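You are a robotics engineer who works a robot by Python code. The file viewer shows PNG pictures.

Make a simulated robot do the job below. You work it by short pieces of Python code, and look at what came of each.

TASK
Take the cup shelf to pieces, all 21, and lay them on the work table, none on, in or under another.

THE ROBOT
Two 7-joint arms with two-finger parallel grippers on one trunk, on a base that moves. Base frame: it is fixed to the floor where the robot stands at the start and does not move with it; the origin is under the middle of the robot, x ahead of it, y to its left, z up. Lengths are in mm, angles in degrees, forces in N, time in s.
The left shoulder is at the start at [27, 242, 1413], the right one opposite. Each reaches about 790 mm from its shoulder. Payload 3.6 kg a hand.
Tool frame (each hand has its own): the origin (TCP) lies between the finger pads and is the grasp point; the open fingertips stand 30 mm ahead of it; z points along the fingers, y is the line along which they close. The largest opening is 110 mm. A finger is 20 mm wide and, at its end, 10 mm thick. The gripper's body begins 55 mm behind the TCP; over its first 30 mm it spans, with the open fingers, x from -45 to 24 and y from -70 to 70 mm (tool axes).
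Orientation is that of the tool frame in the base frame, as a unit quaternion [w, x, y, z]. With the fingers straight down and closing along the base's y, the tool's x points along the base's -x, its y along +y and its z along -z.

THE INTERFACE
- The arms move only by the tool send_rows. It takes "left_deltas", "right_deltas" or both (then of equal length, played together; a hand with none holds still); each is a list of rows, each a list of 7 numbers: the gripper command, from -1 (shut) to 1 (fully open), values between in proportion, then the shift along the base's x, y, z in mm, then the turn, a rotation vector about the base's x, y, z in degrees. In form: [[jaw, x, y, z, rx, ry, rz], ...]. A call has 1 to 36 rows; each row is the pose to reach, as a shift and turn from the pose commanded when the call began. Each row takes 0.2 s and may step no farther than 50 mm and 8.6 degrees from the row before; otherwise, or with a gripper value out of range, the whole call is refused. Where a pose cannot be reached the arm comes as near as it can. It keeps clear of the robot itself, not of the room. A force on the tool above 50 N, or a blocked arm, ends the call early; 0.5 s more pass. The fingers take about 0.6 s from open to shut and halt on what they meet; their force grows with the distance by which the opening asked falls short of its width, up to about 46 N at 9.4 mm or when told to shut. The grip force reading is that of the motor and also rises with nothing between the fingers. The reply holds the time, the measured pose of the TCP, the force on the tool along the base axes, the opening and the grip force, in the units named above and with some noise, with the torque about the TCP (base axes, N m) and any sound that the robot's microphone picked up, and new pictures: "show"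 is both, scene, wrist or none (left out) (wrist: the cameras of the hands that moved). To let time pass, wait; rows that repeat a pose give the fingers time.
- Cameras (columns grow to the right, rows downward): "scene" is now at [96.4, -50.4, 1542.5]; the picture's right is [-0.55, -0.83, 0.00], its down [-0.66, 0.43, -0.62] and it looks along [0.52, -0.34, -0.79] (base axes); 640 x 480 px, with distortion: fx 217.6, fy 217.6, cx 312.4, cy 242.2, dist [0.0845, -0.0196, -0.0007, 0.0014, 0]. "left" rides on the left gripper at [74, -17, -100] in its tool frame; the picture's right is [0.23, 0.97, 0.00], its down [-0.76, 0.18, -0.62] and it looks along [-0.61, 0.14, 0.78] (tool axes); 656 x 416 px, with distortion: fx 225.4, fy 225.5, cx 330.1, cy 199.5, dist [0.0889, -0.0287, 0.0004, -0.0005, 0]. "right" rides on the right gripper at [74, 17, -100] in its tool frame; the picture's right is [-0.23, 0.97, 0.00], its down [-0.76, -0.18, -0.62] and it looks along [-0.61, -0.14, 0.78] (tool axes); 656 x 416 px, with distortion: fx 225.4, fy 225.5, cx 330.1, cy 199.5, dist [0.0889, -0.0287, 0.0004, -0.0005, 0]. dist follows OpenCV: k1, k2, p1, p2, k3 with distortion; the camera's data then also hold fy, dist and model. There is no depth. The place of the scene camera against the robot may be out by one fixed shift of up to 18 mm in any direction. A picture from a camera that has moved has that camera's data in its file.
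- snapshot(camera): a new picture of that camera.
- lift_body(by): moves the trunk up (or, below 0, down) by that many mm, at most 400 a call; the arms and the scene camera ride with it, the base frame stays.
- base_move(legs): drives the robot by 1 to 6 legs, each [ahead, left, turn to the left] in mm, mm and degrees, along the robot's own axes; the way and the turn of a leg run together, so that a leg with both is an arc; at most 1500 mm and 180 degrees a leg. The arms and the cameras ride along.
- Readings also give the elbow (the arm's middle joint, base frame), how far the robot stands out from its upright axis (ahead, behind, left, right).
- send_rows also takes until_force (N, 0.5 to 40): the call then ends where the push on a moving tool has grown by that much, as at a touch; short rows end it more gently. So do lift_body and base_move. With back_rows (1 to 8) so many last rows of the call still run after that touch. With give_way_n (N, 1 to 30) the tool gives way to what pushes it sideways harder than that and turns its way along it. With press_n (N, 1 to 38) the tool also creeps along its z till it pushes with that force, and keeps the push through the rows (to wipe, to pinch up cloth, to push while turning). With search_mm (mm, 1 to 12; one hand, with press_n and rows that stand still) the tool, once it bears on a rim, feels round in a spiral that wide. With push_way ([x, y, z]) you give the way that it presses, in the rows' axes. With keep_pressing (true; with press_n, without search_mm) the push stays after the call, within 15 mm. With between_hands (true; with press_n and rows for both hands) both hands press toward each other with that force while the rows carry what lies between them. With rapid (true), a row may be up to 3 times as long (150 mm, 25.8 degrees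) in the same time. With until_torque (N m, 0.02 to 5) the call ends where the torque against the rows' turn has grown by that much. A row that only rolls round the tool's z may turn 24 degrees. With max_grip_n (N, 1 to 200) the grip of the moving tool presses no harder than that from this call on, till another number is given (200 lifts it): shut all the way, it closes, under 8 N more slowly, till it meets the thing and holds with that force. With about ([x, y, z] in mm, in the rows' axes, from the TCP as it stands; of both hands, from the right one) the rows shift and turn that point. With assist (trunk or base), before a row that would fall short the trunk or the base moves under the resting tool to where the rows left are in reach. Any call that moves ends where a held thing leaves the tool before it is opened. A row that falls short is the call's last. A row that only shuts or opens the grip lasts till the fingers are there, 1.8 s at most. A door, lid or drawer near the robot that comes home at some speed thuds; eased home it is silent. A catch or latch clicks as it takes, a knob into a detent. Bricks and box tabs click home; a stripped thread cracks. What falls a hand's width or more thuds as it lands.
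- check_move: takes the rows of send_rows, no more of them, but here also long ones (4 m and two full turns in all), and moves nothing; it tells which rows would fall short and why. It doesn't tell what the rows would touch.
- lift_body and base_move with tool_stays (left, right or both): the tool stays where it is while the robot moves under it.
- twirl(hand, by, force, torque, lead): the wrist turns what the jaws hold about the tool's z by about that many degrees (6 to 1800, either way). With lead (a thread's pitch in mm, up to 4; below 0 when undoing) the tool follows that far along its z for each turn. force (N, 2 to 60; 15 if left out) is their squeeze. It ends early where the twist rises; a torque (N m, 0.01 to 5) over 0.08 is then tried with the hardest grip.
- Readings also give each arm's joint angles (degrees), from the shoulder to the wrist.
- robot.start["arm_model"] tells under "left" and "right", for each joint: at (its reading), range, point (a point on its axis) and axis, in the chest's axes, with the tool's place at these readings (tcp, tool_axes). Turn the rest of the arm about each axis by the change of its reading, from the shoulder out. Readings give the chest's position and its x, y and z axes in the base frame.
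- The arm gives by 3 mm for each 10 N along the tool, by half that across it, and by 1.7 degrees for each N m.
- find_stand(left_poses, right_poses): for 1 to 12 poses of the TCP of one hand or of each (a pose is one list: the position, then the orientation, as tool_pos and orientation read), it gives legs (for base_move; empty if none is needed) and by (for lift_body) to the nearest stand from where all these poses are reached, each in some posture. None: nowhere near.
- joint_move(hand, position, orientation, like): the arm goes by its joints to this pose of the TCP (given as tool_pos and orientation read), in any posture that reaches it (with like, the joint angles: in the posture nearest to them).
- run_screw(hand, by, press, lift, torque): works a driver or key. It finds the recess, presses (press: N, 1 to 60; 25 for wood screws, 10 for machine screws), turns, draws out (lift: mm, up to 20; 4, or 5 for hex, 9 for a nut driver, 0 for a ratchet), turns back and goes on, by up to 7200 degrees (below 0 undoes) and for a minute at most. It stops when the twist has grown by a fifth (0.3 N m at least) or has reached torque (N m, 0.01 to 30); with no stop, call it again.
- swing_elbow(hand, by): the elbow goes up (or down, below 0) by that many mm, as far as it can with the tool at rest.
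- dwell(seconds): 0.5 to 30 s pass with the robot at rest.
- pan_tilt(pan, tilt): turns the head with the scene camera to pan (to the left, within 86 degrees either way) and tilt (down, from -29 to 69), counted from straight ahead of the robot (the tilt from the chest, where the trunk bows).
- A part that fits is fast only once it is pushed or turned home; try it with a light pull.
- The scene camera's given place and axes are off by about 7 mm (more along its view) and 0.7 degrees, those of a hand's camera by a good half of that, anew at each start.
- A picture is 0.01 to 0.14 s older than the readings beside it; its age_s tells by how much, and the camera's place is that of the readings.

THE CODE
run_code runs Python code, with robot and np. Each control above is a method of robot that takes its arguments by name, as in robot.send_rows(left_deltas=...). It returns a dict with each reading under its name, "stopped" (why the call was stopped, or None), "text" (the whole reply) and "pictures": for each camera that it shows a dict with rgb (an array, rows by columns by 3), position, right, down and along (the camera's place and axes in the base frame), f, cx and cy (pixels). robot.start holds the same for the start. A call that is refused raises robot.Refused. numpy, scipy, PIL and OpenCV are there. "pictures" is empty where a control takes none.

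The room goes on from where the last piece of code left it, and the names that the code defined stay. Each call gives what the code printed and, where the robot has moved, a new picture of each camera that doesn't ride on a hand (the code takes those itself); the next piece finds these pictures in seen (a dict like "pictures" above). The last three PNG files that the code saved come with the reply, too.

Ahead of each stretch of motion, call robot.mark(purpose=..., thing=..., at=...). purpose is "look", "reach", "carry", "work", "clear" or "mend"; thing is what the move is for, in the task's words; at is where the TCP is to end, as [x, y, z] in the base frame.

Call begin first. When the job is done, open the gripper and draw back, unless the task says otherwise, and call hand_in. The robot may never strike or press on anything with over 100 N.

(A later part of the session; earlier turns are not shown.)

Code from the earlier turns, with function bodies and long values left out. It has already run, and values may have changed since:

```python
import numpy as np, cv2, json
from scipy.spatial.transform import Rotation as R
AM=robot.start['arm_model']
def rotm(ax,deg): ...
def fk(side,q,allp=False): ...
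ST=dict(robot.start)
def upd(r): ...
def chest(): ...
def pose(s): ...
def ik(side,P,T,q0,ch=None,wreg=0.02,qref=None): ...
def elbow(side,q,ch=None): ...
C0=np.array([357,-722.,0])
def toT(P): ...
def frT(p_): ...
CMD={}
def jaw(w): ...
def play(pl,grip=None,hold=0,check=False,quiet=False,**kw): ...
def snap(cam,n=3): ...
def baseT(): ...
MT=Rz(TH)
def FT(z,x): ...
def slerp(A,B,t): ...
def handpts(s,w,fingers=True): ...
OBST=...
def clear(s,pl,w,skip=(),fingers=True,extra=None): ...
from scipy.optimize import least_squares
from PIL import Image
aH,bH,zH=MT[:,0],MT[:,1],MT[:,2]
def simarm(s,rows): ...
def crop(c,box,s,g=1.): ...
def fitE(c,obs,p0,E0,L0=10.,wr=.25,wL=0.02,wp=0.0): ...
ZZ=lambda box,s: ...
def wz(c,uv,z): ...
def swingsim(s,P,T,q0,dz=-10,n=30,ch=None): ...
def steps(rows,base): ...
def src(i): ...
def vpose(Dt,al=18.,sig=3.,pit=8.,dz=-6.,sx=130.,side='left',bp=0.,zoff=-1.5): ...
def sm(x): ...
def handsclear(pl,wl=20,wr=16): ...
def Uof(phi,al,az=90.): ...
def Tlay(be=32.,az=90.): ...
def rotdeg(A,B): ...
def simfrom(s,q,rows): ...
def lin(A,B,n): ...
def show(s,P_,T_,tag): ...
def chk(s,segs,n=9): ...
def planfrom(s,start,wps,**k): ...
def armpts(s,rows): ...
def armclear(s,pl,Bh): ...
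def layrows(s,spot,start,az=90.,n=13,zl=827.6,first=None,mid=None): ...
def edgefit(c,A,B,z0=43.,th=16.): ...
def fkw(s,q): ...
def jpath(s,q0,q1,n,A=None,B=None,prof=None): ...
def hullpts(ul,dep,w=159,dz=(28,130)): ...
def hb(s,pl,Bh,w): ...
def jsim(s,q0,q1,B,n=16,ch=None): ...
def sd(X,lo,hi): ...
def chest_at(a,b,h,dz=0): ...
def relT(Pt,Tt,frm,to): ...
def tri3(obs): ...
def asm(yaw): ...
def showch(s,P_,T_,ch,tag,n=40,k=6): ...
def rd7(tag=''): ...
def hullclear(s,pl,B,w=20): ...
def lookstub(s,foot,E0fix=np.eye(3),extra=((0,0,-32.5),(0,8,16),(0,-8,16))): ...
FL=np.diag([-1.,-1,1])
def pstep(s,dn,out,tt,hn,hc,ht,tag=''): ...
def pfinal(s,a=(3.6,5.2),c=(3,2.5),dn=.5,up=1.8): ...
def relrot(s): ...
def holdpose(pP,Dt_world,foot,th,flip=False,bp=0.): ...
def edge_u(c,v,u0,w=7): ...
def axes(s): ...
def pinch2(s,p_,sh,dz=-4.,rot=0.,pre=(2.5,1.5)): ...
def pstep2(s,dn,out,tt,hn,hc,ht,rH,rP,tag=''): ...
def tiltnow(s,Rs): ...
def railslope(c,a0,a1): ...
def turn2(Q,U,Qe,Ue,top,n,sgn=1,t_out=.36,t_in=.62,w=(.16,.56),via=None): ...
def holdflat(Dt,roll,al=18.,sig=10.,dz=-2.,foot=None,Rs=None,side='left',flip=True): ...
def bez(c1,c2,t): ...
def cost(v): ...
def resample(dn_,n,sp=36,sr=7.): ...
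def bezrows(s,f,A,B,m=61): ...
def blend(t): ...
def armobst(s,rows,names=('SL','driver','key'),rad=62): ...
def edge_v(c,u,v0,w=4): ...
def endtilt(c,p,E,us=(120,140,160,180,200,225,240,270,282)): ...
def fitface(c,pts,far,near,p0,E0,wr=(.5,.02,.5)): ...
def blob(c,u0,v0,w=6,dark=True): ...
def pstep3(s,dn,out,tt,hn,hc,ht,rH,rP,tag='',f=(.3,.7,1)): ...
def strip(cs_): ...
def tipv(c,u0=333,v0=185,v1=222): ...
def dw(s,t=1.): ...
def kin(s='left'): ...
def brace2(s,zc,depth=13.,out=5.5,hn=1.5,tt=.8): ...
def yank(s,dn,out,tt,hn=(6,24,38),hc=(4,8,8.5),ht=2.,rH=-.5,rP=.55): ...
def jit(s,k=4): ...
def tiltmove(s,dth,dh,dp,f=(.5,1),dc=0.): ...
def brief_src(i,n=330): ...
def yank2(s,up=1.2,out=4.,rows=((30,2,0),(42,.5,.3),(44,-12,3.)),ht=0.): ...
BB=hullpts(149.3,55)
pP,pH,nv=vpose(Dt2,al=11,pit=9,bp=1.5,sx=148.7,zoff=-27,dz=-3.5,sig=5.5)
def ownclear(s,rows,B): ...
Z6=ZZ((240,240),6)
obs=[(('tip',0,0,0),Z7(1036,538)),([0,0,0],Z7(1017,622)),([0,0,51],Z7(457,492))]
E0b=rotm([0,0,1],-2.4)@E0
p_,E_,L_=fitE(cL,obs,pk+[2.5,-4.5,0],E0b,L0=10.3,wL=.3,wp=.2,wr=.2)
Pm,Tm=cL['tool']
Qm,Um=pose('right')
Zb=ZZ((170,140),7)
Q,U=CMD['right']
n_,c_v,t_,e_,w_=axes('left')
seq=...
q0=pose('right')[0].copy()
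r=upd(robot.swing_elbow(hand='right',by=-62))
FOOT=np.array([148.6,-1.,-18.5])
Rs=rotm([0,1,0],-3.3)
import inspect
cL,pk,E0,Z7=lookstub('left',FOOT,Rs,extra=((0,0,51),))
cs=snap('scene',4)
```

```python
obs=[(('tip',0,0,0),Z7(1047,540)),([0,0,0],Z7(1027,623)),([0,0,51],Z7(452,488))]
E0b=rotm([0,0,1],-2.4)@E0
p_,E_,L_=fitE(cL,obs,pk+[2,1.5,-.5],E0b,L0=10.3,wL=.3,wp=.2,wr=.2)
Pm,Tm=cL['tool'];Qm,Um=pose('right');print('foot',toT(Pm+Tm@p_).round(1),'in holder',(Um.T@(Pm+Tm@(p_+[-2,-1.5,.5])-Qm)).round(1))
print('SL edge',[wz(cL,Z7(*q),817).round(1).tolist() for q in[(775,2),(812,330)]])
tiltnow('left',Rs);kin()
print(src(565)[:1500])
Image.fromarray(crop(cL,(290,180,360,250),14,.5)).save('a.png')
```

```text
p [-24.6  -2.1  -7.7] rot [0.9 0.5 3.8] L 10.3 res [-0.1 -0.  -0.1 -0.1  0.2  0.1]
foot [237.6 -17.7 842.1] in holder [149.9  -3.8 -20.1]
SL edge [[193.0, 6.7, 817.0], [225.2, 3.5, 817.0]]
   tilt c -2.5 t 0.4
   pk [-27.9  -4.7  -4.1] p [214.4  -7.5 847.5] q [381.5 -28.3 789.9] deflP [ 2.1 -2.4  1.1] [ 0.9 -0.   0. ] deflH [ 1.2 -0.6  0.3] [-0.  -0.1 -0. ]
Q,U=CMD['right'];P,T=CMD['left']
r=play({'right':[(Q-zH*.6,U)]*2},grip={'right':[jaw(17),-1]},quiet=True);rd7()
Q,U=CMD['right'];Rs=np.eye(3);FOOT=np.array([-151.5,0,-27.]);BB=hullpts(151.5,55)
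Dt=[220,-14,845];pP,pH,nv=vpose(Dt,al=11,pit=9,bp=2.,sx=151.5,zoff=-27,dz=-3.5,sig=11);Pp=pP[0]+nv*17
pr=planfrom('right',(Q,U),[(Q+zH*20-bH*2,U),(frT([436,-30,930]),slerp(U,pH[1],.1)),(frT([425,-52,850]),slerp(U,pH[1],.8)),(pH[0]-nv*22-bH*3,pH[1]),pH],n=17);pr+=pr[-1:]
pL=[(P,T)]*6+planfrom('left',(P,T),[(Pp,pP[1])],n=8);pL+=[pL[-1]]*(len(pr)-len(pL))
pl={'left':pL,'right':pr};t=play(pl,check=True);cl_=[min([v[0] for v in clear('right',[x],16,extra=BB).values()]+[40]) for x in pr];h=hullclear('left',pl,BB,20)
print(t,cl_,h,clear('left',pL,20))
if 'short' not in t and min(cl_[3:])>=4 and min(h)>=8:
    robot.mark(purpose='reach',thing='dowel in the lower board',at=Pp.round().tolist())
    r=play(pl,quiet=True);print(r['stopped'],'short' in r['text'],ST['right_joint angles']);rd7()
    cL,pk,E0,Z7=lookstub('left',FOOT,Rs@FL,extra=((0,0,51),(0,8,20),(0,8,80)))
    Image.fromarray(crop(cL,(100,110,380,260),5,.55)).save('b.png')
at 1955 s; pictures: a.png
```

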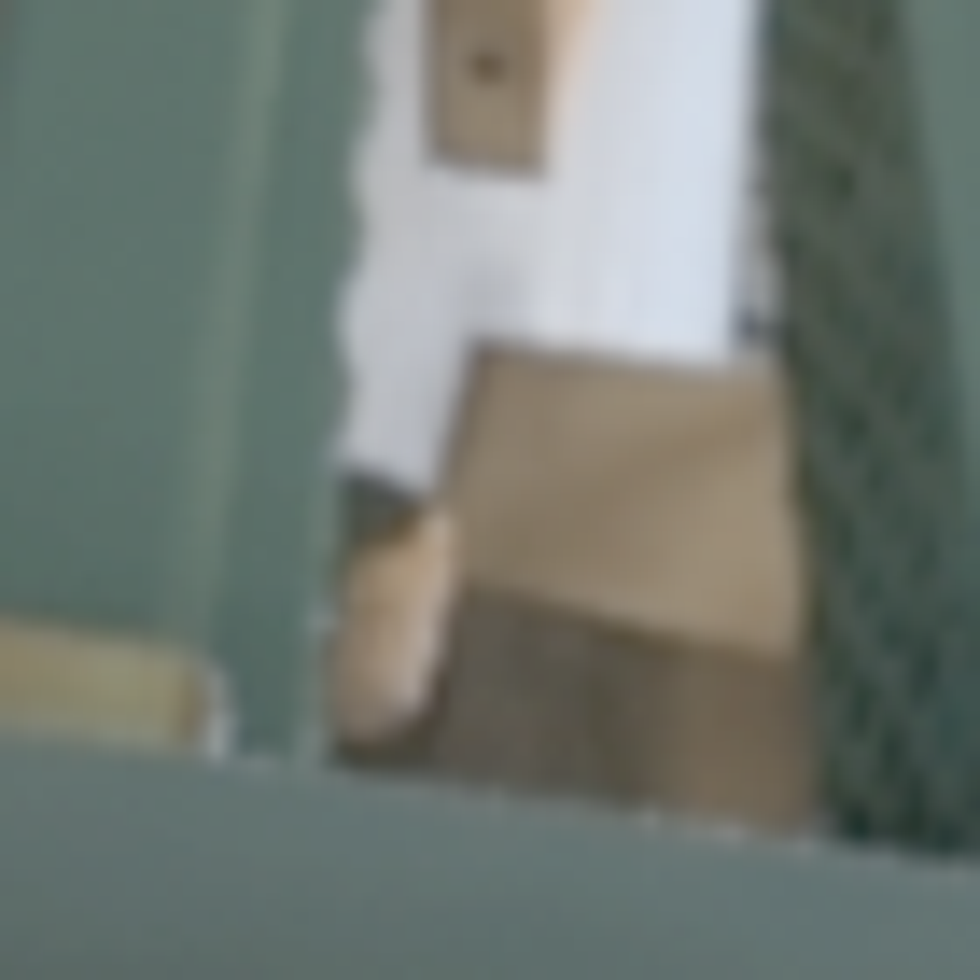

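```python
pe=np.array([-28.,-4.0,-5.1]);nv=axes('left')[0]
P,T=CMD['left'];robot.mark(purpose='reach',thing='dowel in the lower board',at=(P-nv*19).round().tolist())
r=pinch2('left',pe,bH*.5,dz=-3.,rot=0.,pre=(2.2,1.5));tiltnow('left',Rs);kin();c0=snap('left',4);print(tipv(c0))
if r and 5.4<ST['left_gripper_width']<6.8 and (np.array(ST['left_force'])@nv)>2.5:
    robot.mark(purpose='work',thing='dowel in the lower board',at=(CMD['left'][0]-zH*9).round().tolist())
    r=brace2('left',833.8,depth=13.,out=4.5,hn=.5,tt=.8)
c1=snap('left',4);print(tipv(c1));Image.fromarray(np.hstack([crop(c,(312,170,352,235),11,.45) for c in(c0,c1)])).save('a.png')
print(ST['left_joint angles'],ST['right_joint angles'])
```

```text
shut t 1956.8 |P| 9.8 |H| 11.0 P(n,c,t) [9.7 0.1 0.9] Ptab [-9.4  1.9  1.8] H(n,c,t) [-9.1  1.  -0.4] MH [ 0.02 -0.06  0.28] MP [ 0.06  0.05 -0.09] p [232.2 -11.  841.9] sep 160.8 w 5.9 15.7
   tilt c -2.7 t 1.0
   pk [-12.5   0.   -0.7] p [232.2 -11.  841.9] q [385.3 -26.4 790.6] deflP [ 3.5 -0.8  1.3] [0.8 0.4 0.4] deflH [-3.7  1.   1.8] [-0.  -0.2  0.2]
194.57
None False gap 8.1
press t 1957.9 |P| 31.2 |H| 8.9 P(n,c,t) [ 9.9 29.1 -4.9] Ptab [-4.1  0.1 30.9] H(n,c,t) [-6.7  2.1  1.9] MH [-0.02 -0.27  0.45] MP [-0.86  0.12 -0.23] p [231.3 -11.3 834.7] sep 160.5 w 5.9 15.7
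   tilt c -2.2 t 1.5
   pk [-12.2  -1.4  -1.5] p [231.3 -11.3 834.7] q [383.7 -29.4 782.5] deflP [ 2.5 13.3 -0.5] [-1.7  0.3 -0.1] deflH [-1.8  1.1 -1.3] [-0.2 -0.9  0.2]
193.16
[27.6, 4.1, -79.4, 81.3, -39.3, -84.4, 19.6] [25.9, 28.7, -33.0, 96.4, 80.0, -110.1, 164.6]
at 1958 s; pictures: scene, a.png
```

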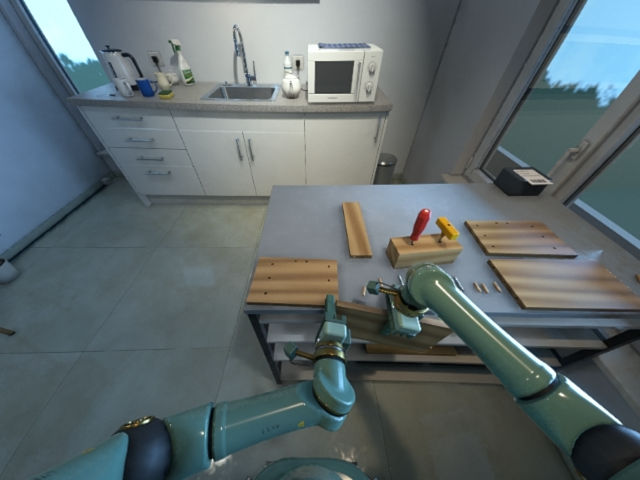

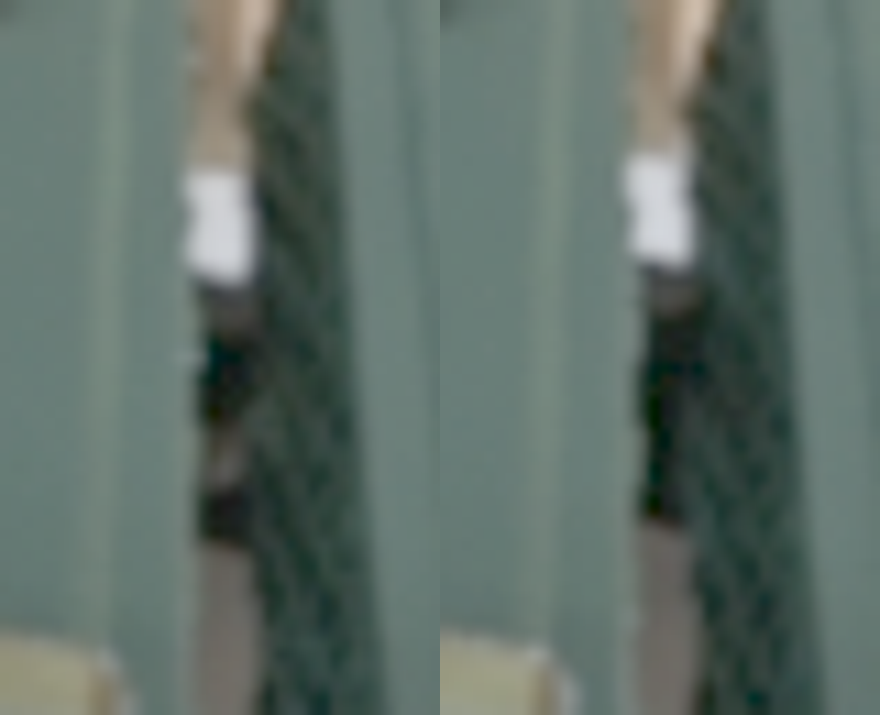

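```python
r,c2=pstep3('left',6.0,1.3,.8,0.,10.0,.5,-6.,.3,'H',f=(.25,.65,1));kin()
Image.fromarray(np.hstack([crop(c,(312,170,352,235),11,.45) for c in(c0,c1,c2)])).save('a.png');print(clear('right',[pose('right')],16))
cR=snap('right',3);Image.fromarray(cR['rgb']).resize((1312,832)).save('b.png')
```

```text
H t 1959.2 |P| 39.8 |H| 12.5 P(n,c,t) [ 9.8 38.3 -4.7] Ptab [-1.9  1.6 39.7] H(n,c,t) [-10.6   8.8   1.9] MH [ 0.07 -0.44  1.44] MP [-1.36  0.07 -0.21] p [231.4 -12.1 832.7] sep 161.9 w 5.5 15.8
   tilt c -6.0 t 1.5
   pk [-12.3 -14.9   0.2] chest [425.2, -1173.8, 1218.2] [27.3, 27.6, -35.4, 95.0, 77.8, -112.2, 166.7]
   pk [-12.3 -14.9   0.2] p [231.4 -12.1 832.7] q [384.4 -29.  776.7] deflP [ 1.9 17.4 -1.1] [-3.2  0.3 -0.5] deflH [-3.6  5.7 -0.5] [-0.2 -1.1  2.4]
{'table': (4, 0), 'shelves': (13, 0), 'dowel2': (20, 0), 'screws': (25, 0)}
at 1959 s; pictures: scene, a.png, b.png
```

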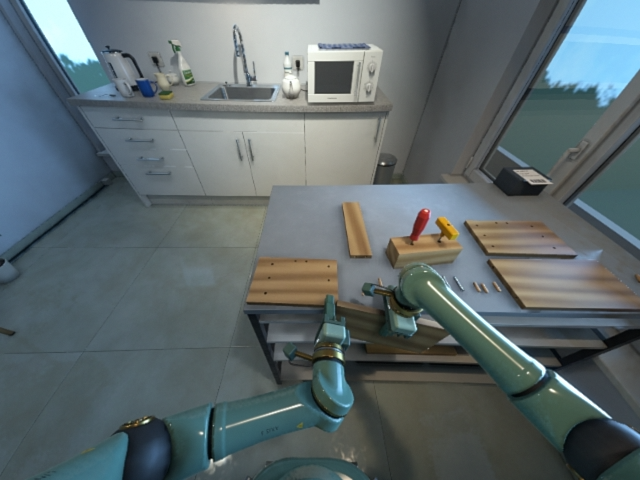

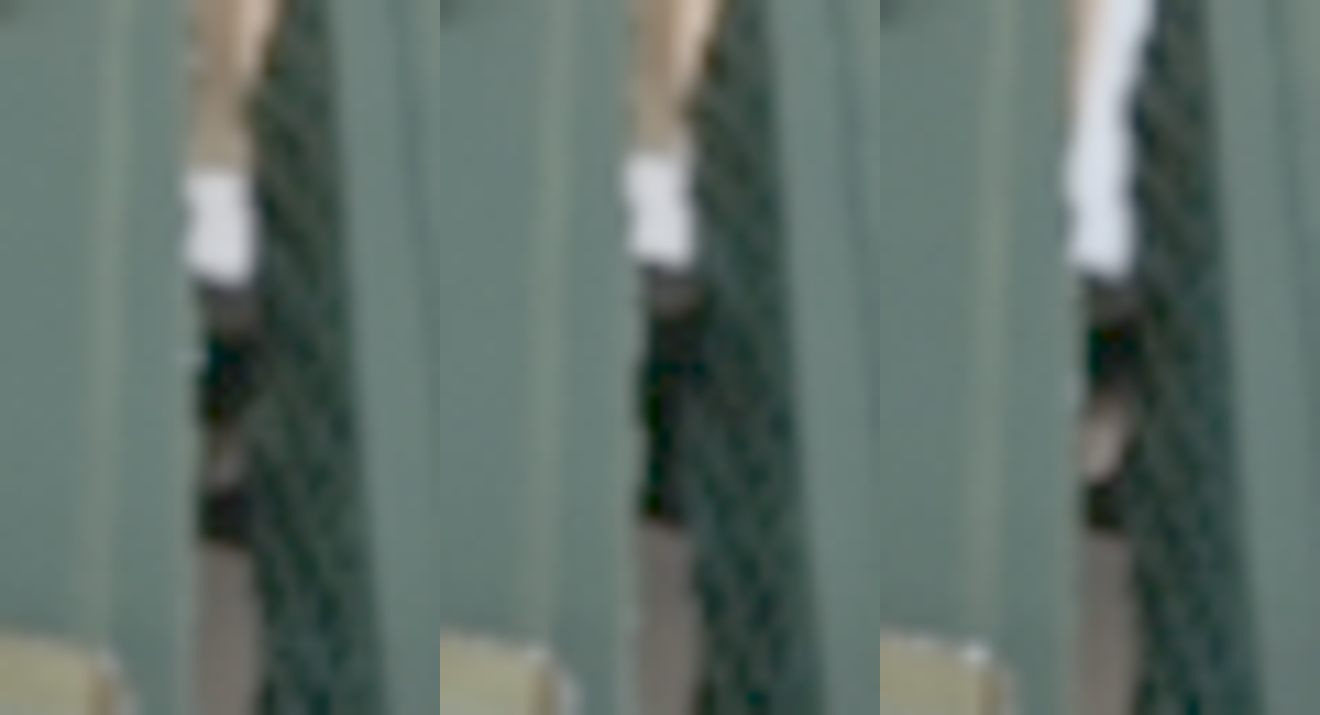

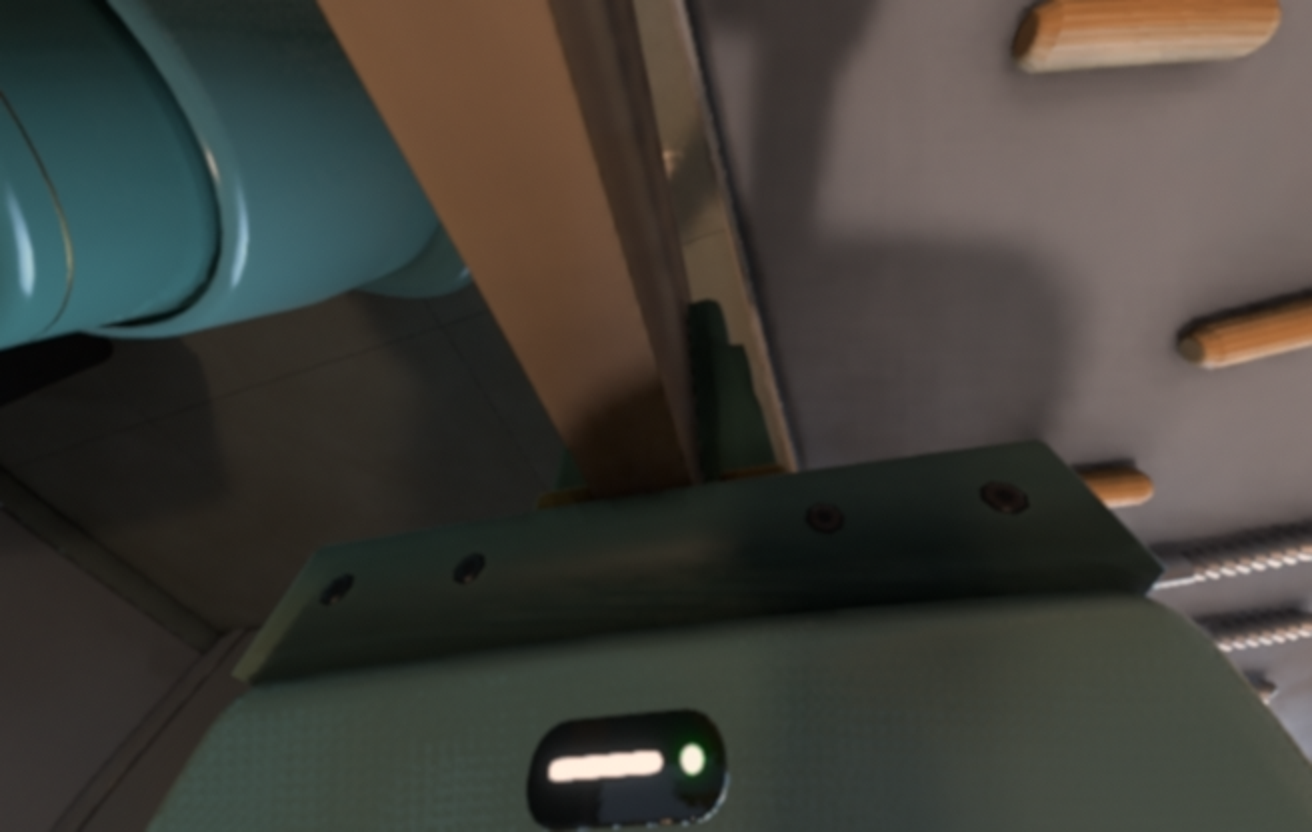

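```python
Rs=rotm([0,1,0],1.9);FOOT=np.array([148.6,-1.,-32.]);tiltnow('left',Rs);kin()
Q,U=CMD['right'];Qm,Um=pose('right');n_,c_v,t_,e_,w_=axes('left')
H_=handpts('right',16,True)
def near(Q_,U_,name):
    X=((H_@U_.T+Q_)-C0)@MT;lo,hi=OBST[name];q=np.maximum(np.array(lo)-X,X-np.array(hi));d=np.linalg.norm(np.maximum(q,0),axis=1)+np.minimum(q.max(1),0);i=d.argmin();return round(d[i],1),H_[i].round().tolist(),X[i].round().tolist()
print(OBST)
for nm,x in(('now',(Qm,Um)),('load',(Qm-c_v*2,rotm(w_,-1)@Um)),('y1',(Q-c_v*8-n_*30,rotm(w_,-3.2)@U)),('y2',(Q-c_v*6-n_*42,rotm(w_,-3)@U)),('y3',(Q+c_v*6-n_*44,U))):
    print(nm,[near(*x,k) for k in('table','dowel2','screws')])
cR=snap('right',4)
print('table edge',[wz(cR,np.array(u)/2.,801).round(1).tolist() for u in((690,20),(795,465))])
print('dowels',[wz(cR,np.array(u)/2.,805).round(1).tolist() for u in((1025,45),(1270,20),(1185,348),(1148,488))])
```

```text
tilt c -0.8 t 1.1
   pk [-11.7  -1.5  -0.8] p [231.4 -12.1 832.7] q [384.4 -29.  776.7] deflP [ 1.9 17.4 -1.1] [-3.2  0.3 -0.5] deflH [-3.6  5.7 -0.5] [-0.2 -1.1  2.4]
{'table': ([0, 0, 779], [1180, 630, 801]), 'block': ([440, 138, 801], [640, 240, 866]), 'driver': ([470, 164, 866], [504, 198, 995]), 'key': ([560, 150, 866], [590, 232, 935]), 'screws': ([440, 40, 801], [620, 102, 812]), 'SR': ([745, 198, 801], [1005, 362, 817]), 'dowel1': ([650, 52, 801], [712, 92, 809]), 'wall': ([1270, -900, 0], [1400, 900, 2000]), 'shelves': ([0, 9, 300], [1180, 630, 779]), 'B1': ([735, 8, 801], [1035, 170, 817]), 'dowel2': ([385, 38, 801], [428, 103, 809]), 'railF': ([312, 185, 801], [384, 487, 817]), 'SLflat': ([6, 5, 801], [260, 168, 817])}
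now [(np.float64(3.9), [10.0, 24.0, -19.0], [380.0, -4.0, 796.0]), (np.float64(19.6), [-25.0, 60.0, -55.0], [423.0, 29.0, 826.0]), (np.float64(25.0), [-25.0, 60.0, -55.0], [423.0, 29.0, 826.0])]
load [(np.float64(4.1), [10.0, 24.0, -26.0], [380.0, -4.0, 801.0]), (np.float64(18.5), [-25.0, 60.0, -55.0], [422.0, 28.0, 825.0]), (np.float64(25.3), [-25.0, 60.0, -55.0], [422.0, 28.0, 825.0])]
y1 [(np.float64(7.4), [10.0, 24.0, -41.0], [401.0, -7.0, 799.0]), (np.float64(9.1), [24.0, 60.0, -55.0], [390.0, 30.0, 813.0]), (np.float64(13.8), [-25.0, 60.0, -55.0], [439.0, 26.0, 811.0])]
y2 [(np.float64(8.3), [10.0, 24.0, -41.0], [413.0, -8.0, 798.0]), (np.float64(9.8), [24.0, 60.0, -55.0], [403.0, 29.0, 813.0]), (np.float64(13.9), [-15.0, 60.0, -55.0], [442.0, 26.0, 811.0])]
y3 [(np.float64(7.2), [10.0, 24.0, -26.0], [419.0, -7.0, 795.0]), (np.float64(16.7), [4.0, 60.0, -55.0], [430.0, 29.0, 823.0]), (np.float64(15.5), [-5.0, 60.0, -55.0], [440.0, 28.0, 822.0])]
table edge [[312.4, -2.2, 801.0], [400.4, -1.5, 801.0]]
dowels [[331.0, 39.6, 805.0], [338.0, 69.5, 805.0], [387.6, 68.0, 805.0], [422.4, 67.6, 805.0]]
at 1959 s; pictures: none, as the robot has not moved
```

```python
r,c3=pstep3('left',3.2,.8,.5,.7,6.0,.3,-3.2,.2,'H2',f=(.45,1));kin()
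Image.fromarray(np.hstack([crop(c,(312,170,352,235),11,.45) for c in(c1,c2,c3)])).save('a.png')
Q,U=CMD['right'];n_,c_v,t_,e_,w_=axes('left')
seq=[(Q-n_*a-c_v*b,rotm(w_,g)@U) for a,b,g in((30,2,0),(42,.5,.3),(44,-12,3.))]
print(play({'right':seq},check=True),[[near(*x,k)[0] for k in('table','dowel2','screws')] for x in seq],clear('right',seq,16,extra=BB@Rs.T))
```

```text
H2 t 1959.8 |P| 45.1 |H| 16.4 P(n,c,t) [11.1 43.4 -4.8] Ptab [-2.   2.3 45. ] H(n,c,t) [-10.   17.    2.3] MH [ 0.07 -0.39  2.85] MP [-1.8  -0.07 -0.29] p [231.5 -12.4 831.6] sep 162.1 w 5.5 15.7
   tilt c -1.0 t 0.8
   pk [-11.7  -2.6   0.2] chest [425.5, -1174.5, 1218.9] [27.4, 27.5, -35.7, 94.7, 76.9, -111.7, 166.3]
   pk [-11.7  -2.6   0.2] p [231.5 -12.4 831.6] q [384.6 -27.2 775. ] deflP [ 1.5 19.5 -1.2] [-3.9  0.3 -0.8] deflH [-3.2 10.3  1.2] [-0.9 -0.8  5.3]
every row is in reach [[np.float64(7.2), np.float64(8.8), np.float64(13.5)], [np.float64(8.2), np.float64(9.4), np.float64(13.8)], [np.float64(7.0), np.float64(16.4), np.float64(15.1)]] {'table': (7, 2), 'dowel2': (9, 0), 'screws': (14, 1), 'shelves': (16, 2), 'SLflat': (19, 0)}
at 1960 s; pictures: scene, a.png
```

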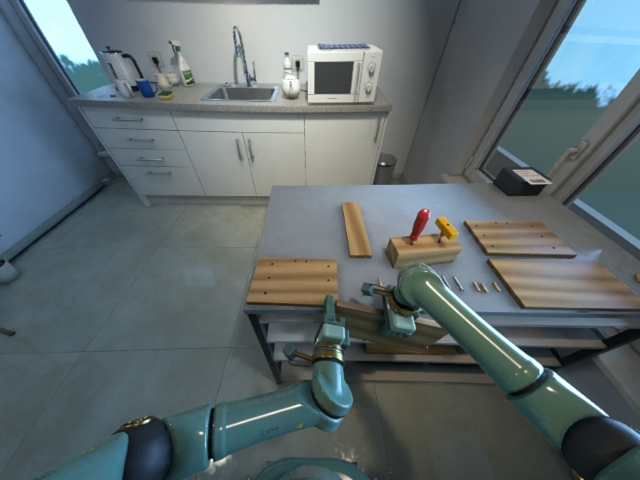

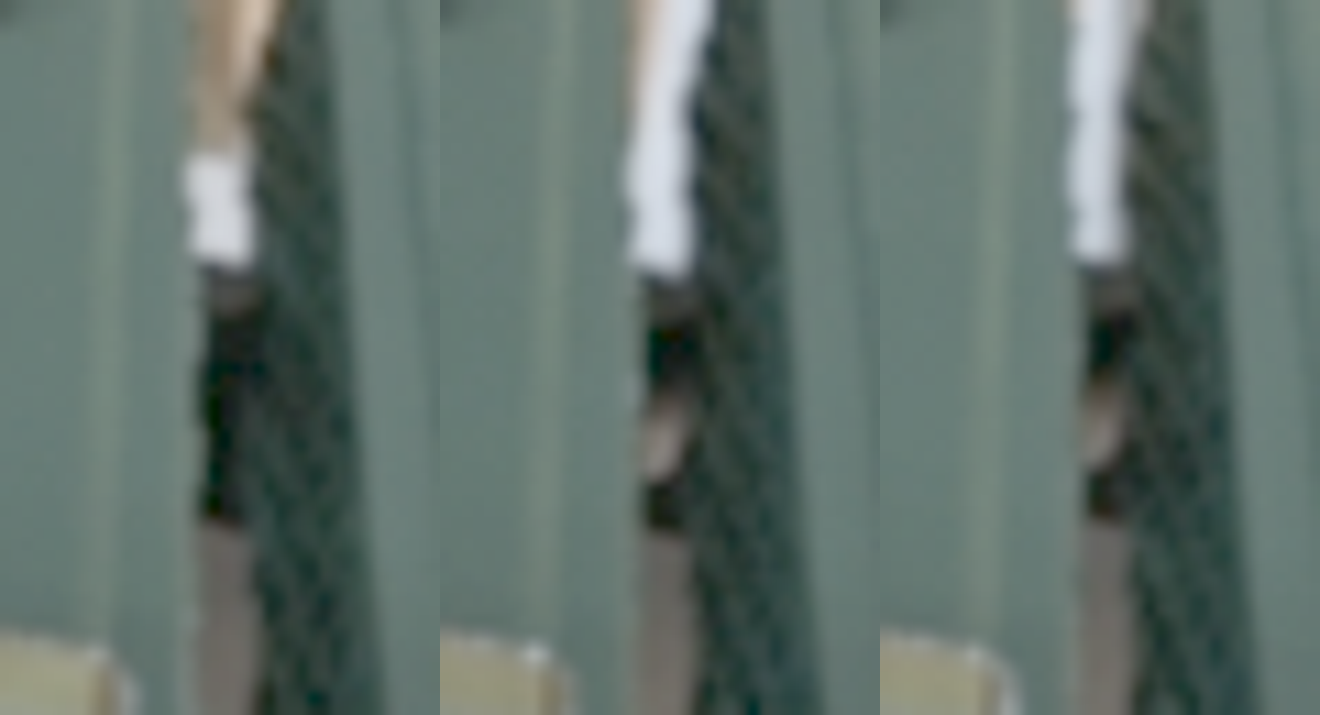

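```python
robot.mark(purpose='work',thing='dowel in the lower board',at=(CMD['right'][0]-nv*44).round().tolist())
r=yank2('left',up=1.4,ht=-1.)
c5=snap('left',4);Image.fromarray(crop(c5,(200,100,400,260),5,.6)).save('b.png')
cs=snap('scene',5);Image.fromarray(crop(cs,(290,280,400,360),10,.7)).save('s.png')
```

```text
None False ['stops so far: 5, the hardest at 78 N']
yank t 1961.5 |P| 27.0 |H| 5.5 P(n,c,t) [-2.1 26.9 -1.2] Ptab [ 7.7  2.3 25.8] H(n,c,t) [ 0.6 -0.1 -0. ] MH [-0.01  0.03 -0.04] MP [-0.81 -0.08 -0.27] p [230.9 -12.1 834.3] sep 204.2 w 5.9 15.7
   pk [-53.   -9.2  -4.4] p [230.9 -12.1 834.3] q [425.  -33.3 769.7] deflP [-0.4 13.2 -0. ] [-1.7 -0.  -0.7] deflH [-0.2  0.9 -0.4] [ 0.1  0.1 -0.1]
at 1962 s; pictures: scene, b.png, s.png
```

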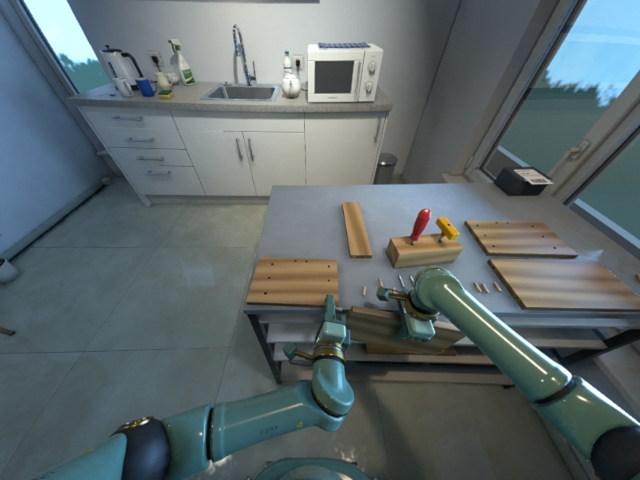

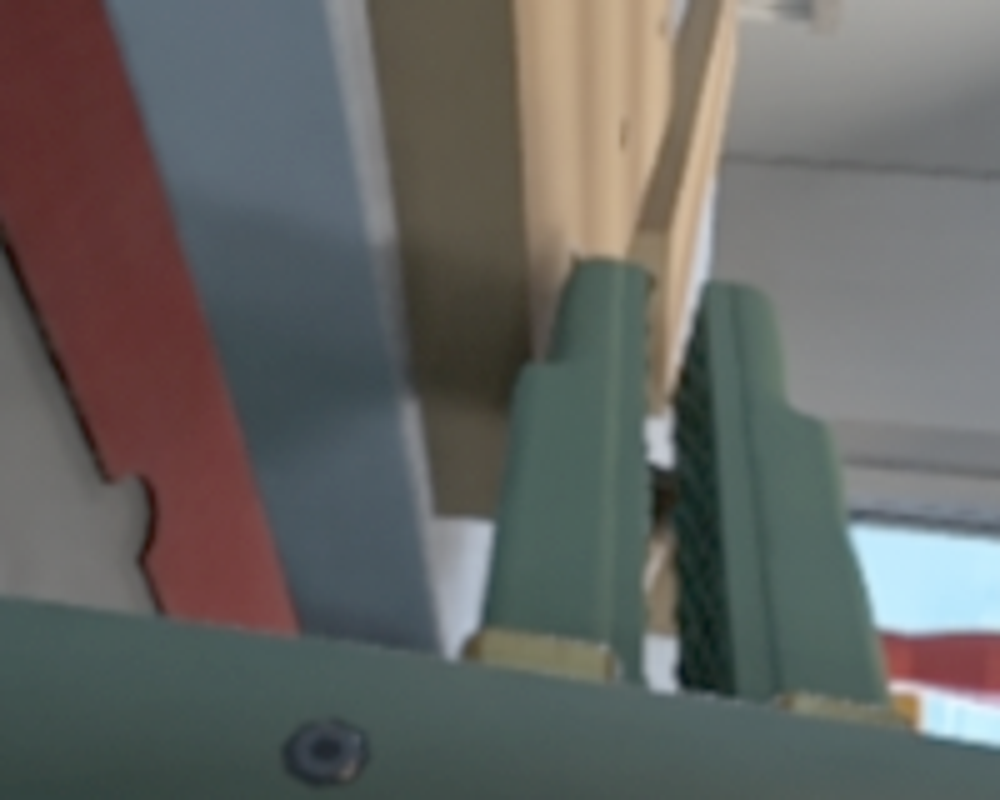

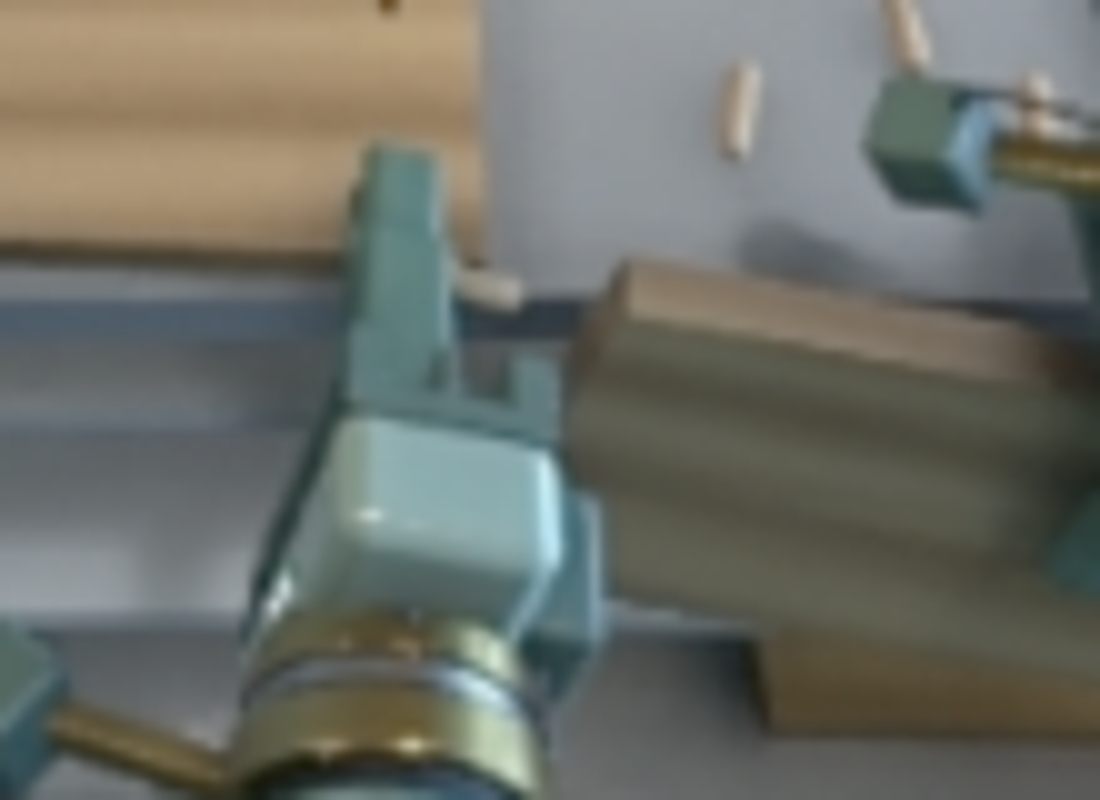

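```python
print(AM['left']['range'],AM['right']['range'],baseT(),toT(chest()[0]),ST['left_joint angles'],ST['right_joint angles'])
OBST['dowel3']=([328,38,801],[343,73,809])
P,T=CMD['left'];Q,U=CMD['right'];Pm,Tm=pose('left')
UR=FT([-1,0,0],[0,-1,0]);UL=FT([1,0,0],[0,1,0])
for az in(80,75,70,65):
    print(az,[np.round(x,1) for x in ik('left',frT([364,55,829]),Tlay(32,az),np.array(ST['left_joint angles']))])
for a_ in(200,240,280):
  for b_ in(10,-20):
    QR=frT([a_,b_,1040])
    print(a_,b_,[np.round(x) for x in ik('right',QR,UR,np.array([10,30,-50,100,30,-60,120.]))],[np.round(x) for x in ik('left',QR-aH*49+bH*24,UL,np.array([10,30,-50,100,-30,-20,0.]))])
```

```text
[[-66.0, 170.0], [-23.0, 147.0], [-147.0, 147.0], [2.0, 144.0], [-164.0, 164.0], [-164.0, 164.0], [-172.0, 172.0]] [[-66.0, 170.0], [-23.0, 147.0], [-147.0, 147.0], [2.0, 144.0], [-164.0, 164.0], [-164.0, 164.0], [-172.0, 172.0]] [np.float64(187.286425241013), np.float64(-457.3872483142075), np.float64(89.95041377318707)] [ 185.74 -416.01 1219.3 ] [27.5, 4.5, -79.3, 81.9, -39.5, -83.9, 19.2] [25.9, 32.2, -34.4, 95.1, 78.4, -111.2, 162.3]
80 [array([ 51.7, -19.4, -88.7,  50.6,   5.6, -72.8, -71.2]), np.float64(0.0)]
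75 [array([ 54.8, -16.3, -93.4,  54.8,   8.9, -69.5, -72.2]), np.float64(0.0)]
70 [array([ 58.4, -13.8, -98.4,  58.1,  11.7, -65.5, -72.5]), np.float64(0.0)]
65 [array([  62.5,  -12. , -104.1,   60.6,   13.8,  -60.7,  -71.9]), np.float64(0.0)]
200 10 [array([ 30.,   9., -16.,  96., 123., -87.,  52.]), np.float64(0.0)] [array([ 55.,  37., -61.,  90., -47.,  53., -13.]), np.float64(0.0)]
200 -20 [array([ 25.,  12., -18., 103., 122., -83.,  53.]), np.float64(0.0)] [array([ 52.,  40., -61.,  98., -47.,  48., -11.]), np.float64(0.0)]
240 10 [array([ 29.,  13., -13.,  96., 129., -91.,  52.]), np.float64(0.0)] [array([ 57.,  32., -64.,  89., -47.,  48., -11.]), np.float64(0.0)]
240 -20 [array([ 24.,  16., -13., 104., 128., -88.,  53.]), np.float64(0.0)] [array([ 55.,  35., -64.,  97., -47.,  43.,  -8.]), np.float64(0.0)]
280 10 [array([ 28.,  17.,  -9.,  96., 135., -95.,  53.]), np.float64(0.0)] [array([ 59.,  27., -67.,  87., -47.,  43.,  -9.]), np.float64(0.0)]
280 -20 [array([ 23.,  19.,  -9., 103., 134., -92.,  53.]), np.float64(0.0)] [array([ 57.,  30., -68.,  95., -47.,  38.,  -5.]), np.float64(0.0)]
at 1962 s; pictures: none, as the robot has not moved
```

```python
OBST['SLflat']=([8,7,801],[262,170,817])
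def ikq3(s,P_,T_,q0,q3):
    c,A=chest(); Pc=A.T@(np.array(P_)-c);Tc=A.T@T_
    def f(q):
        p_,t_=fk(s,q)
        return np.r_[p_-Pc,np.degrees(R.from_matrix(t_@Tc.T).as_rotvec())*3,(q[2]-q3)]
    q0=np.array(q0,float);q0[2]=q3;s_=least_squares(f,q0,max_nfev=80);return s_.x,np.linalg.norm(s_.fun)
for a_,sig in((165,17),(215,17),(215,22),(70,6)):
    for nm,sx,fl,q7 in(('toward',125,FL,-14),('away',173,np.eye(3),166)):
        pP_,pH_,n_=vpose([a_,-13,835],al=11,pit=9,bp=1.5,sx=sx,zoff=-27,dz=-3.5,sig=sig,side='right');w_=np.cross(n_,pP_[1][:,1]*np.sign(pP_[1][2,1]));c_=pP_[1][:,1]*np.sign(pP_[1][2,1])
        Uh=pH_[1]@fl
        out=[]
        for q3 in(-20,-35,-50,-65,-80):
            q,e=ikq3('left',pH_[0],Uh,[26,29,-33,98,-98,112,q7],q3);out.append('%s e%.0f z%.0f'%(q.round().astype(int).tolist(),e,toT(elbow('left',q))[2]))
        print(a_,sig,nm,toT(pH_[0]).round(),clear('left',[(pH_[0]-c_*4,Uh),(pH_[0]-c_*14-n_*40,rotm(w_,-5)@Uh)],16,extra=hullpts(173,55)))
        for o in out: print('      ',o)
```

```text
165 17 toward [ 53. -48. 785.] {'table': (4, 0), 'SLflat': (4, 1), 'shelves': (11, 0)}
       [16, 7, -20, 101, -205, 126, -93] e0 z915
       [23, 20, -35, 101, -288, 245, -177] e0 z937
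       [32, 29, -50, 101, -169, 103, -57] e0 z969
       [43, 35, -65, 101, -156, 92, -44] e0 z1004
       [54, 38, -80, 101, -146, 82, -34] e0 z1040
165 17 away [  8. -62. 775.] {'table': (4, 0), 'shelves': (11, 0), 'SLflat': (12, 0)}
       [14, 16, -20, 104, -291, 239, -7] e0 z920
       [21, 29, -35, 104, -176, 108, 110] e0 z950
       [30, 37, -50, 104, -162, 97, 124] e0 z984
       [40, 42, -65, 104, -152, 87, 135] e0 z1017
       [51, 45, -80, 104, -144, 77, 144] e0 z1049
215 17 toward [103. -48. 785.] {'table': (4, 0), 'SLflat': (4, 1), 'shelves': (11, 0)}
       [16, -3, -20, 98, -214, 127, -95] e0 z914
       [23, 11, -35, 98, -194, 119, -75] e0 z927
       [32, 20, -50, 98, -176, 108, -57] e0 z954
       [43, 27, -65, 98, -162, 96, -43] e0 z988
       [54, 30, -80, 98, -150, 85, -31] e0 z1026
215 17 away [ 58. -62. 775.] {'table': (4, 0), 'shelves': (11, 0), 'SLflat': (12, 0)}
       [13, 6, -20, 102, -205, 124, 87] e0 z911
       [20, 20, -35, 102, -186, 114, 108] e0 z932
       [30, 29, -50, 102, -170, 103, 124] e0 z963
       [40, 35, -65, 102, -159, 92, 137] e0 z997
       [51, 37, -80, 102, -149, 82, 148] e0 z1032
215 22 toward [106. -58. 785.] {'table': (3, 0), 'shelves': (9, 0), 'SLflat': (12, 0)}
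       [14, -4, -20, 100, -216, 126, -90] e0 z912
       [21, 10, -35, 100, -196, 119, -70] e0 z923
       [30, 20, -50, 100, -179, 108, -51] e0 z950
       [41, 27, -65, 100, -165, 97, -37] e0 z984
       [52, 30, -80, 100, -154, 86, -25] e0 z1022
215 22 away [ 63. -75. 775.] {'table': (3, 0), 'shelves': (9, 0), 'SLflat': (12, 0)}
       [10, 5, -20, 105, -301, 236, -1] e0 z908
       [18, 19, -35, 105, -188, 114, 114] e0 z927
       [27, 29, -50, 105, -173, 103, 131] e0 z958
       [38, 35, -65, 105, -162, 93, 144] e0 z992
       [50, 38, -80, 105, -153, 83, 155] e0 z1027
70 6 toward [-47. -26. 785.] {'table': (6, 0), 'SLflat': (13, 0), 'shelves': (15, 0)}
       [21, 24, -20, 96, -281, 241, -201] e0 z944
       [27, 35, -35, 96, -277, 254, -199] e0 z977
       [36, 42, -50, 96, -274, 265, -197] e0 z1011
       [46, 46, -65, 96, -141, 85, -66] e0 z1043
       [56, 49, -80, 96, -132, 76, -59] e0 z1073
70 6 away [-94. -31. 775.] {'table': (6, 0), 'SLflat': (13, 0), 'shelves': (15, 0)}
       [20, 31, -20, 94, -279, 248, -28] e0 z959
       [26, 41, -35, 94, -275, 260, -26] e0 z994
       [35, 48, -50, 94, -144, 89, 102] e0 z1026
       [44, 52, -65, 94, -135, 80, 110] e0 z1056
       [55, 54, -80, 94, -127, 72, 115] e0 z1082
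at 1962 s; pictures: none, as the robot has not moved
```

```python
def canon(q):
    q=np.array(q,float);w=lambda x:(x+180)%360-180
    q[5]=w(q[5])
    if q[5]>0: q[4]+=180;q[5]*=-1;q[6]+=180
    q[4]=w(q[4]);q[6]=w(q[6]);return q
for az in(0,20):
  zl=[np.cos(np.radians(az)),np.sin(np.radians(az)),0]
  for a_,b_,z_ in((200,-40,1050),(140,-40,1050)):
    print('az',az,a_,b_,z_)
    for s,z,da in(('left',zl,0),('right',-np.array(zl),49)):
        out=[]
        for q3 in(-10,-25,-40,-55,-70):
            q,e=ikq3(s,frT(np.array([a_,b_,z_])+da*np.array(zl)),FT(list(z),[0,0,1]),[30,20,-30,100,100,-80,100],q3);out.append('%s e%.0f z%.0f'%(canon(q).round().astype(int).tolist(),e,toT(elbow(s,q))[2]))
        print('  ',s,*out,sep='\n       ')
print('flat left');
for q3 in(-10,-25,-40,-55,-70,-85):
    q,e=ikq3('left',frT([136,-33,809]),Uof(0,0,90)@FL,[30,10,-60,90,-40,-80,20],q3);print(canon(q).round(),round(e),toT(elbow('left',q)).round())
```

```text
az 0 200 -40 1050
  
       left
       [20, -3, -10, 108, 114, -98, 152] e0 z921
       [26, 14, -25, 108, 117, -73, 143] e0 z937
       [34, 27, -40, 108, 125, -54, 132] e0 z974
       [45, 35, -55, 108, 136, -41, 119] e0 z1015
       [56, 40, -70, 108, 154, -32, 102] e0 z1057
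  
       right
       [21, 15, -10, 110, 128, -90, 148] e0 z931
       [26, 31, -25, 110, 134, -70, 134] e0 z967
       [35, 41, -40, 110, 144, -55, 121] e0 z1009
       [45, 48, -55, 110, 156, -47, 107] e0 z1049
       [56, 52, -70, 110, 170, -42, 93] e0 z1085
az 0 140 -40 1050
  
       left
       [21, 11, -10, 110, 125, -92, 149] e0 z926
       [26, 27, -25, 110, 130, -70, 136] e0 z959
       [35, 38, -40, 110, 139, -55, 123] e0 z1001
       [45, 45, -55, 110, 151, -45, 110] e0 z1042
       [56, 49, -70, 110, 166, -39, 95] e0 z1079
  
       right
       [21, 1, -10, 109, 117, -96, 152] e0 z921
       [26, 18, -25, 109, 121, -72, 141] e0 z942
       [34, 30, -40, 109, 129, -54, 130] e0 z980
       [45, 38, -55, 109, 141, -42, 116] e0 z1022
       [56, 43, -70, 109, 157, -34, 100] e0 z1062
az 20 200 -40 1050
  
       left
       [9, -8, -10, 121, 89, -83, 151] e0 z911
       [16, 13, -25, 121, 87, -55, 152] e0 z918
       [26, 28, -40, 121, 83, -34, 155] e0 z955
       [37, 37, -55, 121, 75, -18, 162] e0 z999
       [50, 42, -70, 121, 39, -6, -161] e0 z1041
  
       right
       [34, 9, -10, 89, 149, -122, 157] e0 z956
       [38, 21, -25, 89, 153, -104, 142] e0 z978
       [45, 30, -40, 89, 160, -91, 129] e0 z1010
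       [53, 36, -55, 89, 168, -82, 118] e0 z1046
       [63, 40, -70, 89, 178, -77, 107] e0 z1081
az 20 140 -40 1050
  
       left
       [10, 10, -10, 123, 100, -71, 150] e0 z912
       [17, 30, -25, 123, 100, -45, 145] e0 z948
       [26, 42, -40, 123, 103, -26, 139] e0 z995
       [38, 49, -55, 123, 114, -13, 126] e0 z1036
       [50, 53, -70, 123, 166, -5, 74] e0 z1073
  
       right
       [34, -1, -10, 88, 139, -121, 157] e0 z954
       [38, 11, -25, 88, 143, -102, 144] e0 z968
       [45, 21, -40, 88, 150, -87, 131] e0 z996
       [53, 28, -55, 88, 160, -77, 120] e0 z1031
       [63, 32, -70, 88, 171, -70, 108] e0 z1069
flat left
[ -14.  -23.  -10.   85. -169.  -29.   69.] 0 [  69. -472.  940.]
[ -10.  -10.  -25.   85. -126.  -36.   42.] 0 [   8. -459.  917.]
[ -3.   1. -40.  85. -97. -50.  34.] 0 [ -45. -427.  906.]
[  6.  10. -55.  85. -77. -65.  34.] 0 [ -84. -384.  906.]
[ 16.  15. -70.  85. -60. -79.  40.] 0 [-108. -338.  914.]
[ 26.  17. -85.  85. -44. -93.  47.] 0 [-119. -291.  929.]
at 1962 s; pictures: none, as the robot has not moved
```

```python
P,T=CMD['left'];Q,U=CMD['right'];Pm,Tm=pose('left')
UR=FT([-1,0,0],[0,0,1]);UL=FT([1,0,0],[0,0,1])
QR=frT([275,-35,1035]);Pg=QR-aH*49+zH*24;Ppre=Pg-aH*95
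un=[(P+(Pm-P)*.5,T),(Pm+zH*2,T)]
lay,gl=layrows('left',(364,53),un[-1],az=76,n=15,zl=828.8,first=Pm+zH*22+bH*14+aH*4,mid=frT([325,40,866]))
T1=lay[-1][1]
up_=planfrom('left',lay[-1],[(frT([335,25,885]),slerp(T1,UL,.12)),(frT([215,-20,985]),slerp(T1,UL,.6)),(Ppre,UL)],n=17)
pL=un+lay+up_;gL=[-1]*2+gl+[jaw(18+18*min(1,(i+1)/10)) for i in range(17)]
BBr=hullpts(149.3,55)
A=planfrom('right',(Q,U),[(Q+aH*40-bH*18+zH*55,slerp(U,UR,.1)),(frT([545,-75,950]),slerp(U,UR,.6)),(frT([545,-60,1020]),slerp(U,UR,.95))],n=19)
B=planfrom('right',A[-1],[(frT([430,-45,1035]),UR),(QR,UR)],n=len(pL)-19-3)
pr=A+[A[-1]]*3+B
pl={'left':pL,'right':pr};t=play(pl,check=True);print(len(pL),len(pr),steps(pL,(P,T)),steps(pr,(Q,U)),t)
print('hull',hullclear('left',pl,BBr,30));print('arm',armclear('left',pl,BBr));print('hands',handsclear(pl,30,16))
print([min([v[0] for v in clear('right',[x],16,extra=BBr).values()]+[40]) for x in pr],clear('left',pL[3:],14))
for q,e,el in simarm('left',pL)[10::3]: print(q.round(),np.round(e,1),el.round())
for q,e,el in simarm('right',pr)[3::6]: print(q.round(),np.round(e,1),el.round())
```

```text
40 40 (27, np.float64(7.3)) (28, np.float64(5.5)) right hand would fall short: row 14, 15, 16, 17, 18, 19, 20, 21, 22, 23, 24 (row 14: joint 5 at its end (1 is at the shoulder); short by 7.0 mm and 3.0 degrees; another posture of the arm reaches the last pose; with assist the robot looks for a place from which the rows are in reach)
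hull [36, 39, 38, 38, 34, 19, 15, 12, 15, 36, 52, 65, 71, 68, 59, 55, 52, 49, 48, 48, 48, 48, 44, 39, 35, 29, 28, 34, 41, 37, 32, 25, 18, 14, 13, 11, 11, 11, 12, 12]
arm [129, 128, 124, 117, 111, 102, 89, 76, 70, 70, 75, 84, 87, 83, 75, 74, 74, 73, 72, 72, 72, 72, 71, 69, 74, 84, 101, 117, 131, 144, 155, 165, 171, 175, 177, 177, 177, 176, 175, 175]
hands [86, 92, 105, 123, 142, 158, 167, 161, 155, 154, 155, 157, 153, 140, 130, 135, 144, 148, 149, 149, 149, 146, 137, 133, 128, 123, 122, 122, 123, 126, 114, 104, 96, 90, 87, 85, 84, 84, 84, 84]
[9, 12, 18, 27, 36, 40, 40, 40, 40, 40, 40, 40, 40, 40, 40, 40, 40, 40, 40, 40, 40, 40, 40, 40, 40, 40, 40, 40, 40, 40, 40, 40, 40, 40, 40, 40, 40, 40, 40, 40] {'dowel2': (0, 17), 'table': (3, 13), 'dowel3': (6, 13), 'SLflat': (13, 0), 'shelves': (25, 13)}
[ 48.  -2. -88.  80.  -3. -81. -41.] 0.0 [ -18. -191.  984.]
[ 55. -10. -92.  68.  10. -78. -62.] 0.0 [  28. -172. 1015.]
[ 56. -17. -96.  54.  11. -71. -69.] 0.0 [  63. -179. 1026.]
[ 56. -17. -96.  54.  11. -71. -69.] 0.0 [  63. -179. 1026.]
[ 57. -15. -94.  60.  13. -76. -70.] 0.0 [  53. -174. 1026.]
[ 59.  -4. -95.  80.  13. -77. -71.] 0.0 [  -5. -155. 1024.]
[ 66.  15. -99. 104.   5. -63. -74.] 0.0 [-110. -134. 1054.]
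[  71.   33. -101.  116.  -12.  -37.  -77.] 0.0 [-200. -148. 1092.]
[ 64.  46. -86. 117. -32.   0. -84.] 0.0 [-259. -196. 1089.]
[  58.   50.  -72.  111.  -32.   34. -102.] 0.0 [-278. -219. 1085.]
[  22.   42.  -26.  104.   93. -110.  159.] 0.0 [ 628. -311.  992.]
[   9.   54.   -1.   99.  135. -107.  137.] 0.0 [ 681. -360. 1036.]
[  12.   43.   15.   89.  163. -125.  146.] 15.8 [ 646. -351.  997.]
[  12.   39.   19.   90.  163. -124.  149.] 27.4 [ 631. -349.  983.]
[  16.   32.   13.   94.  163. -122.  152.] 1.9 [ 597. -326.  964.]
[  18.   17.    7.  104.  145. -113.  154.] 0.0 [ 522. -310.  931.]
[  19.    6.    2.  106.  132. -109.  154.] 0.0 [ 463. -301.  921.]
at 1962 s; pictures: scene
```

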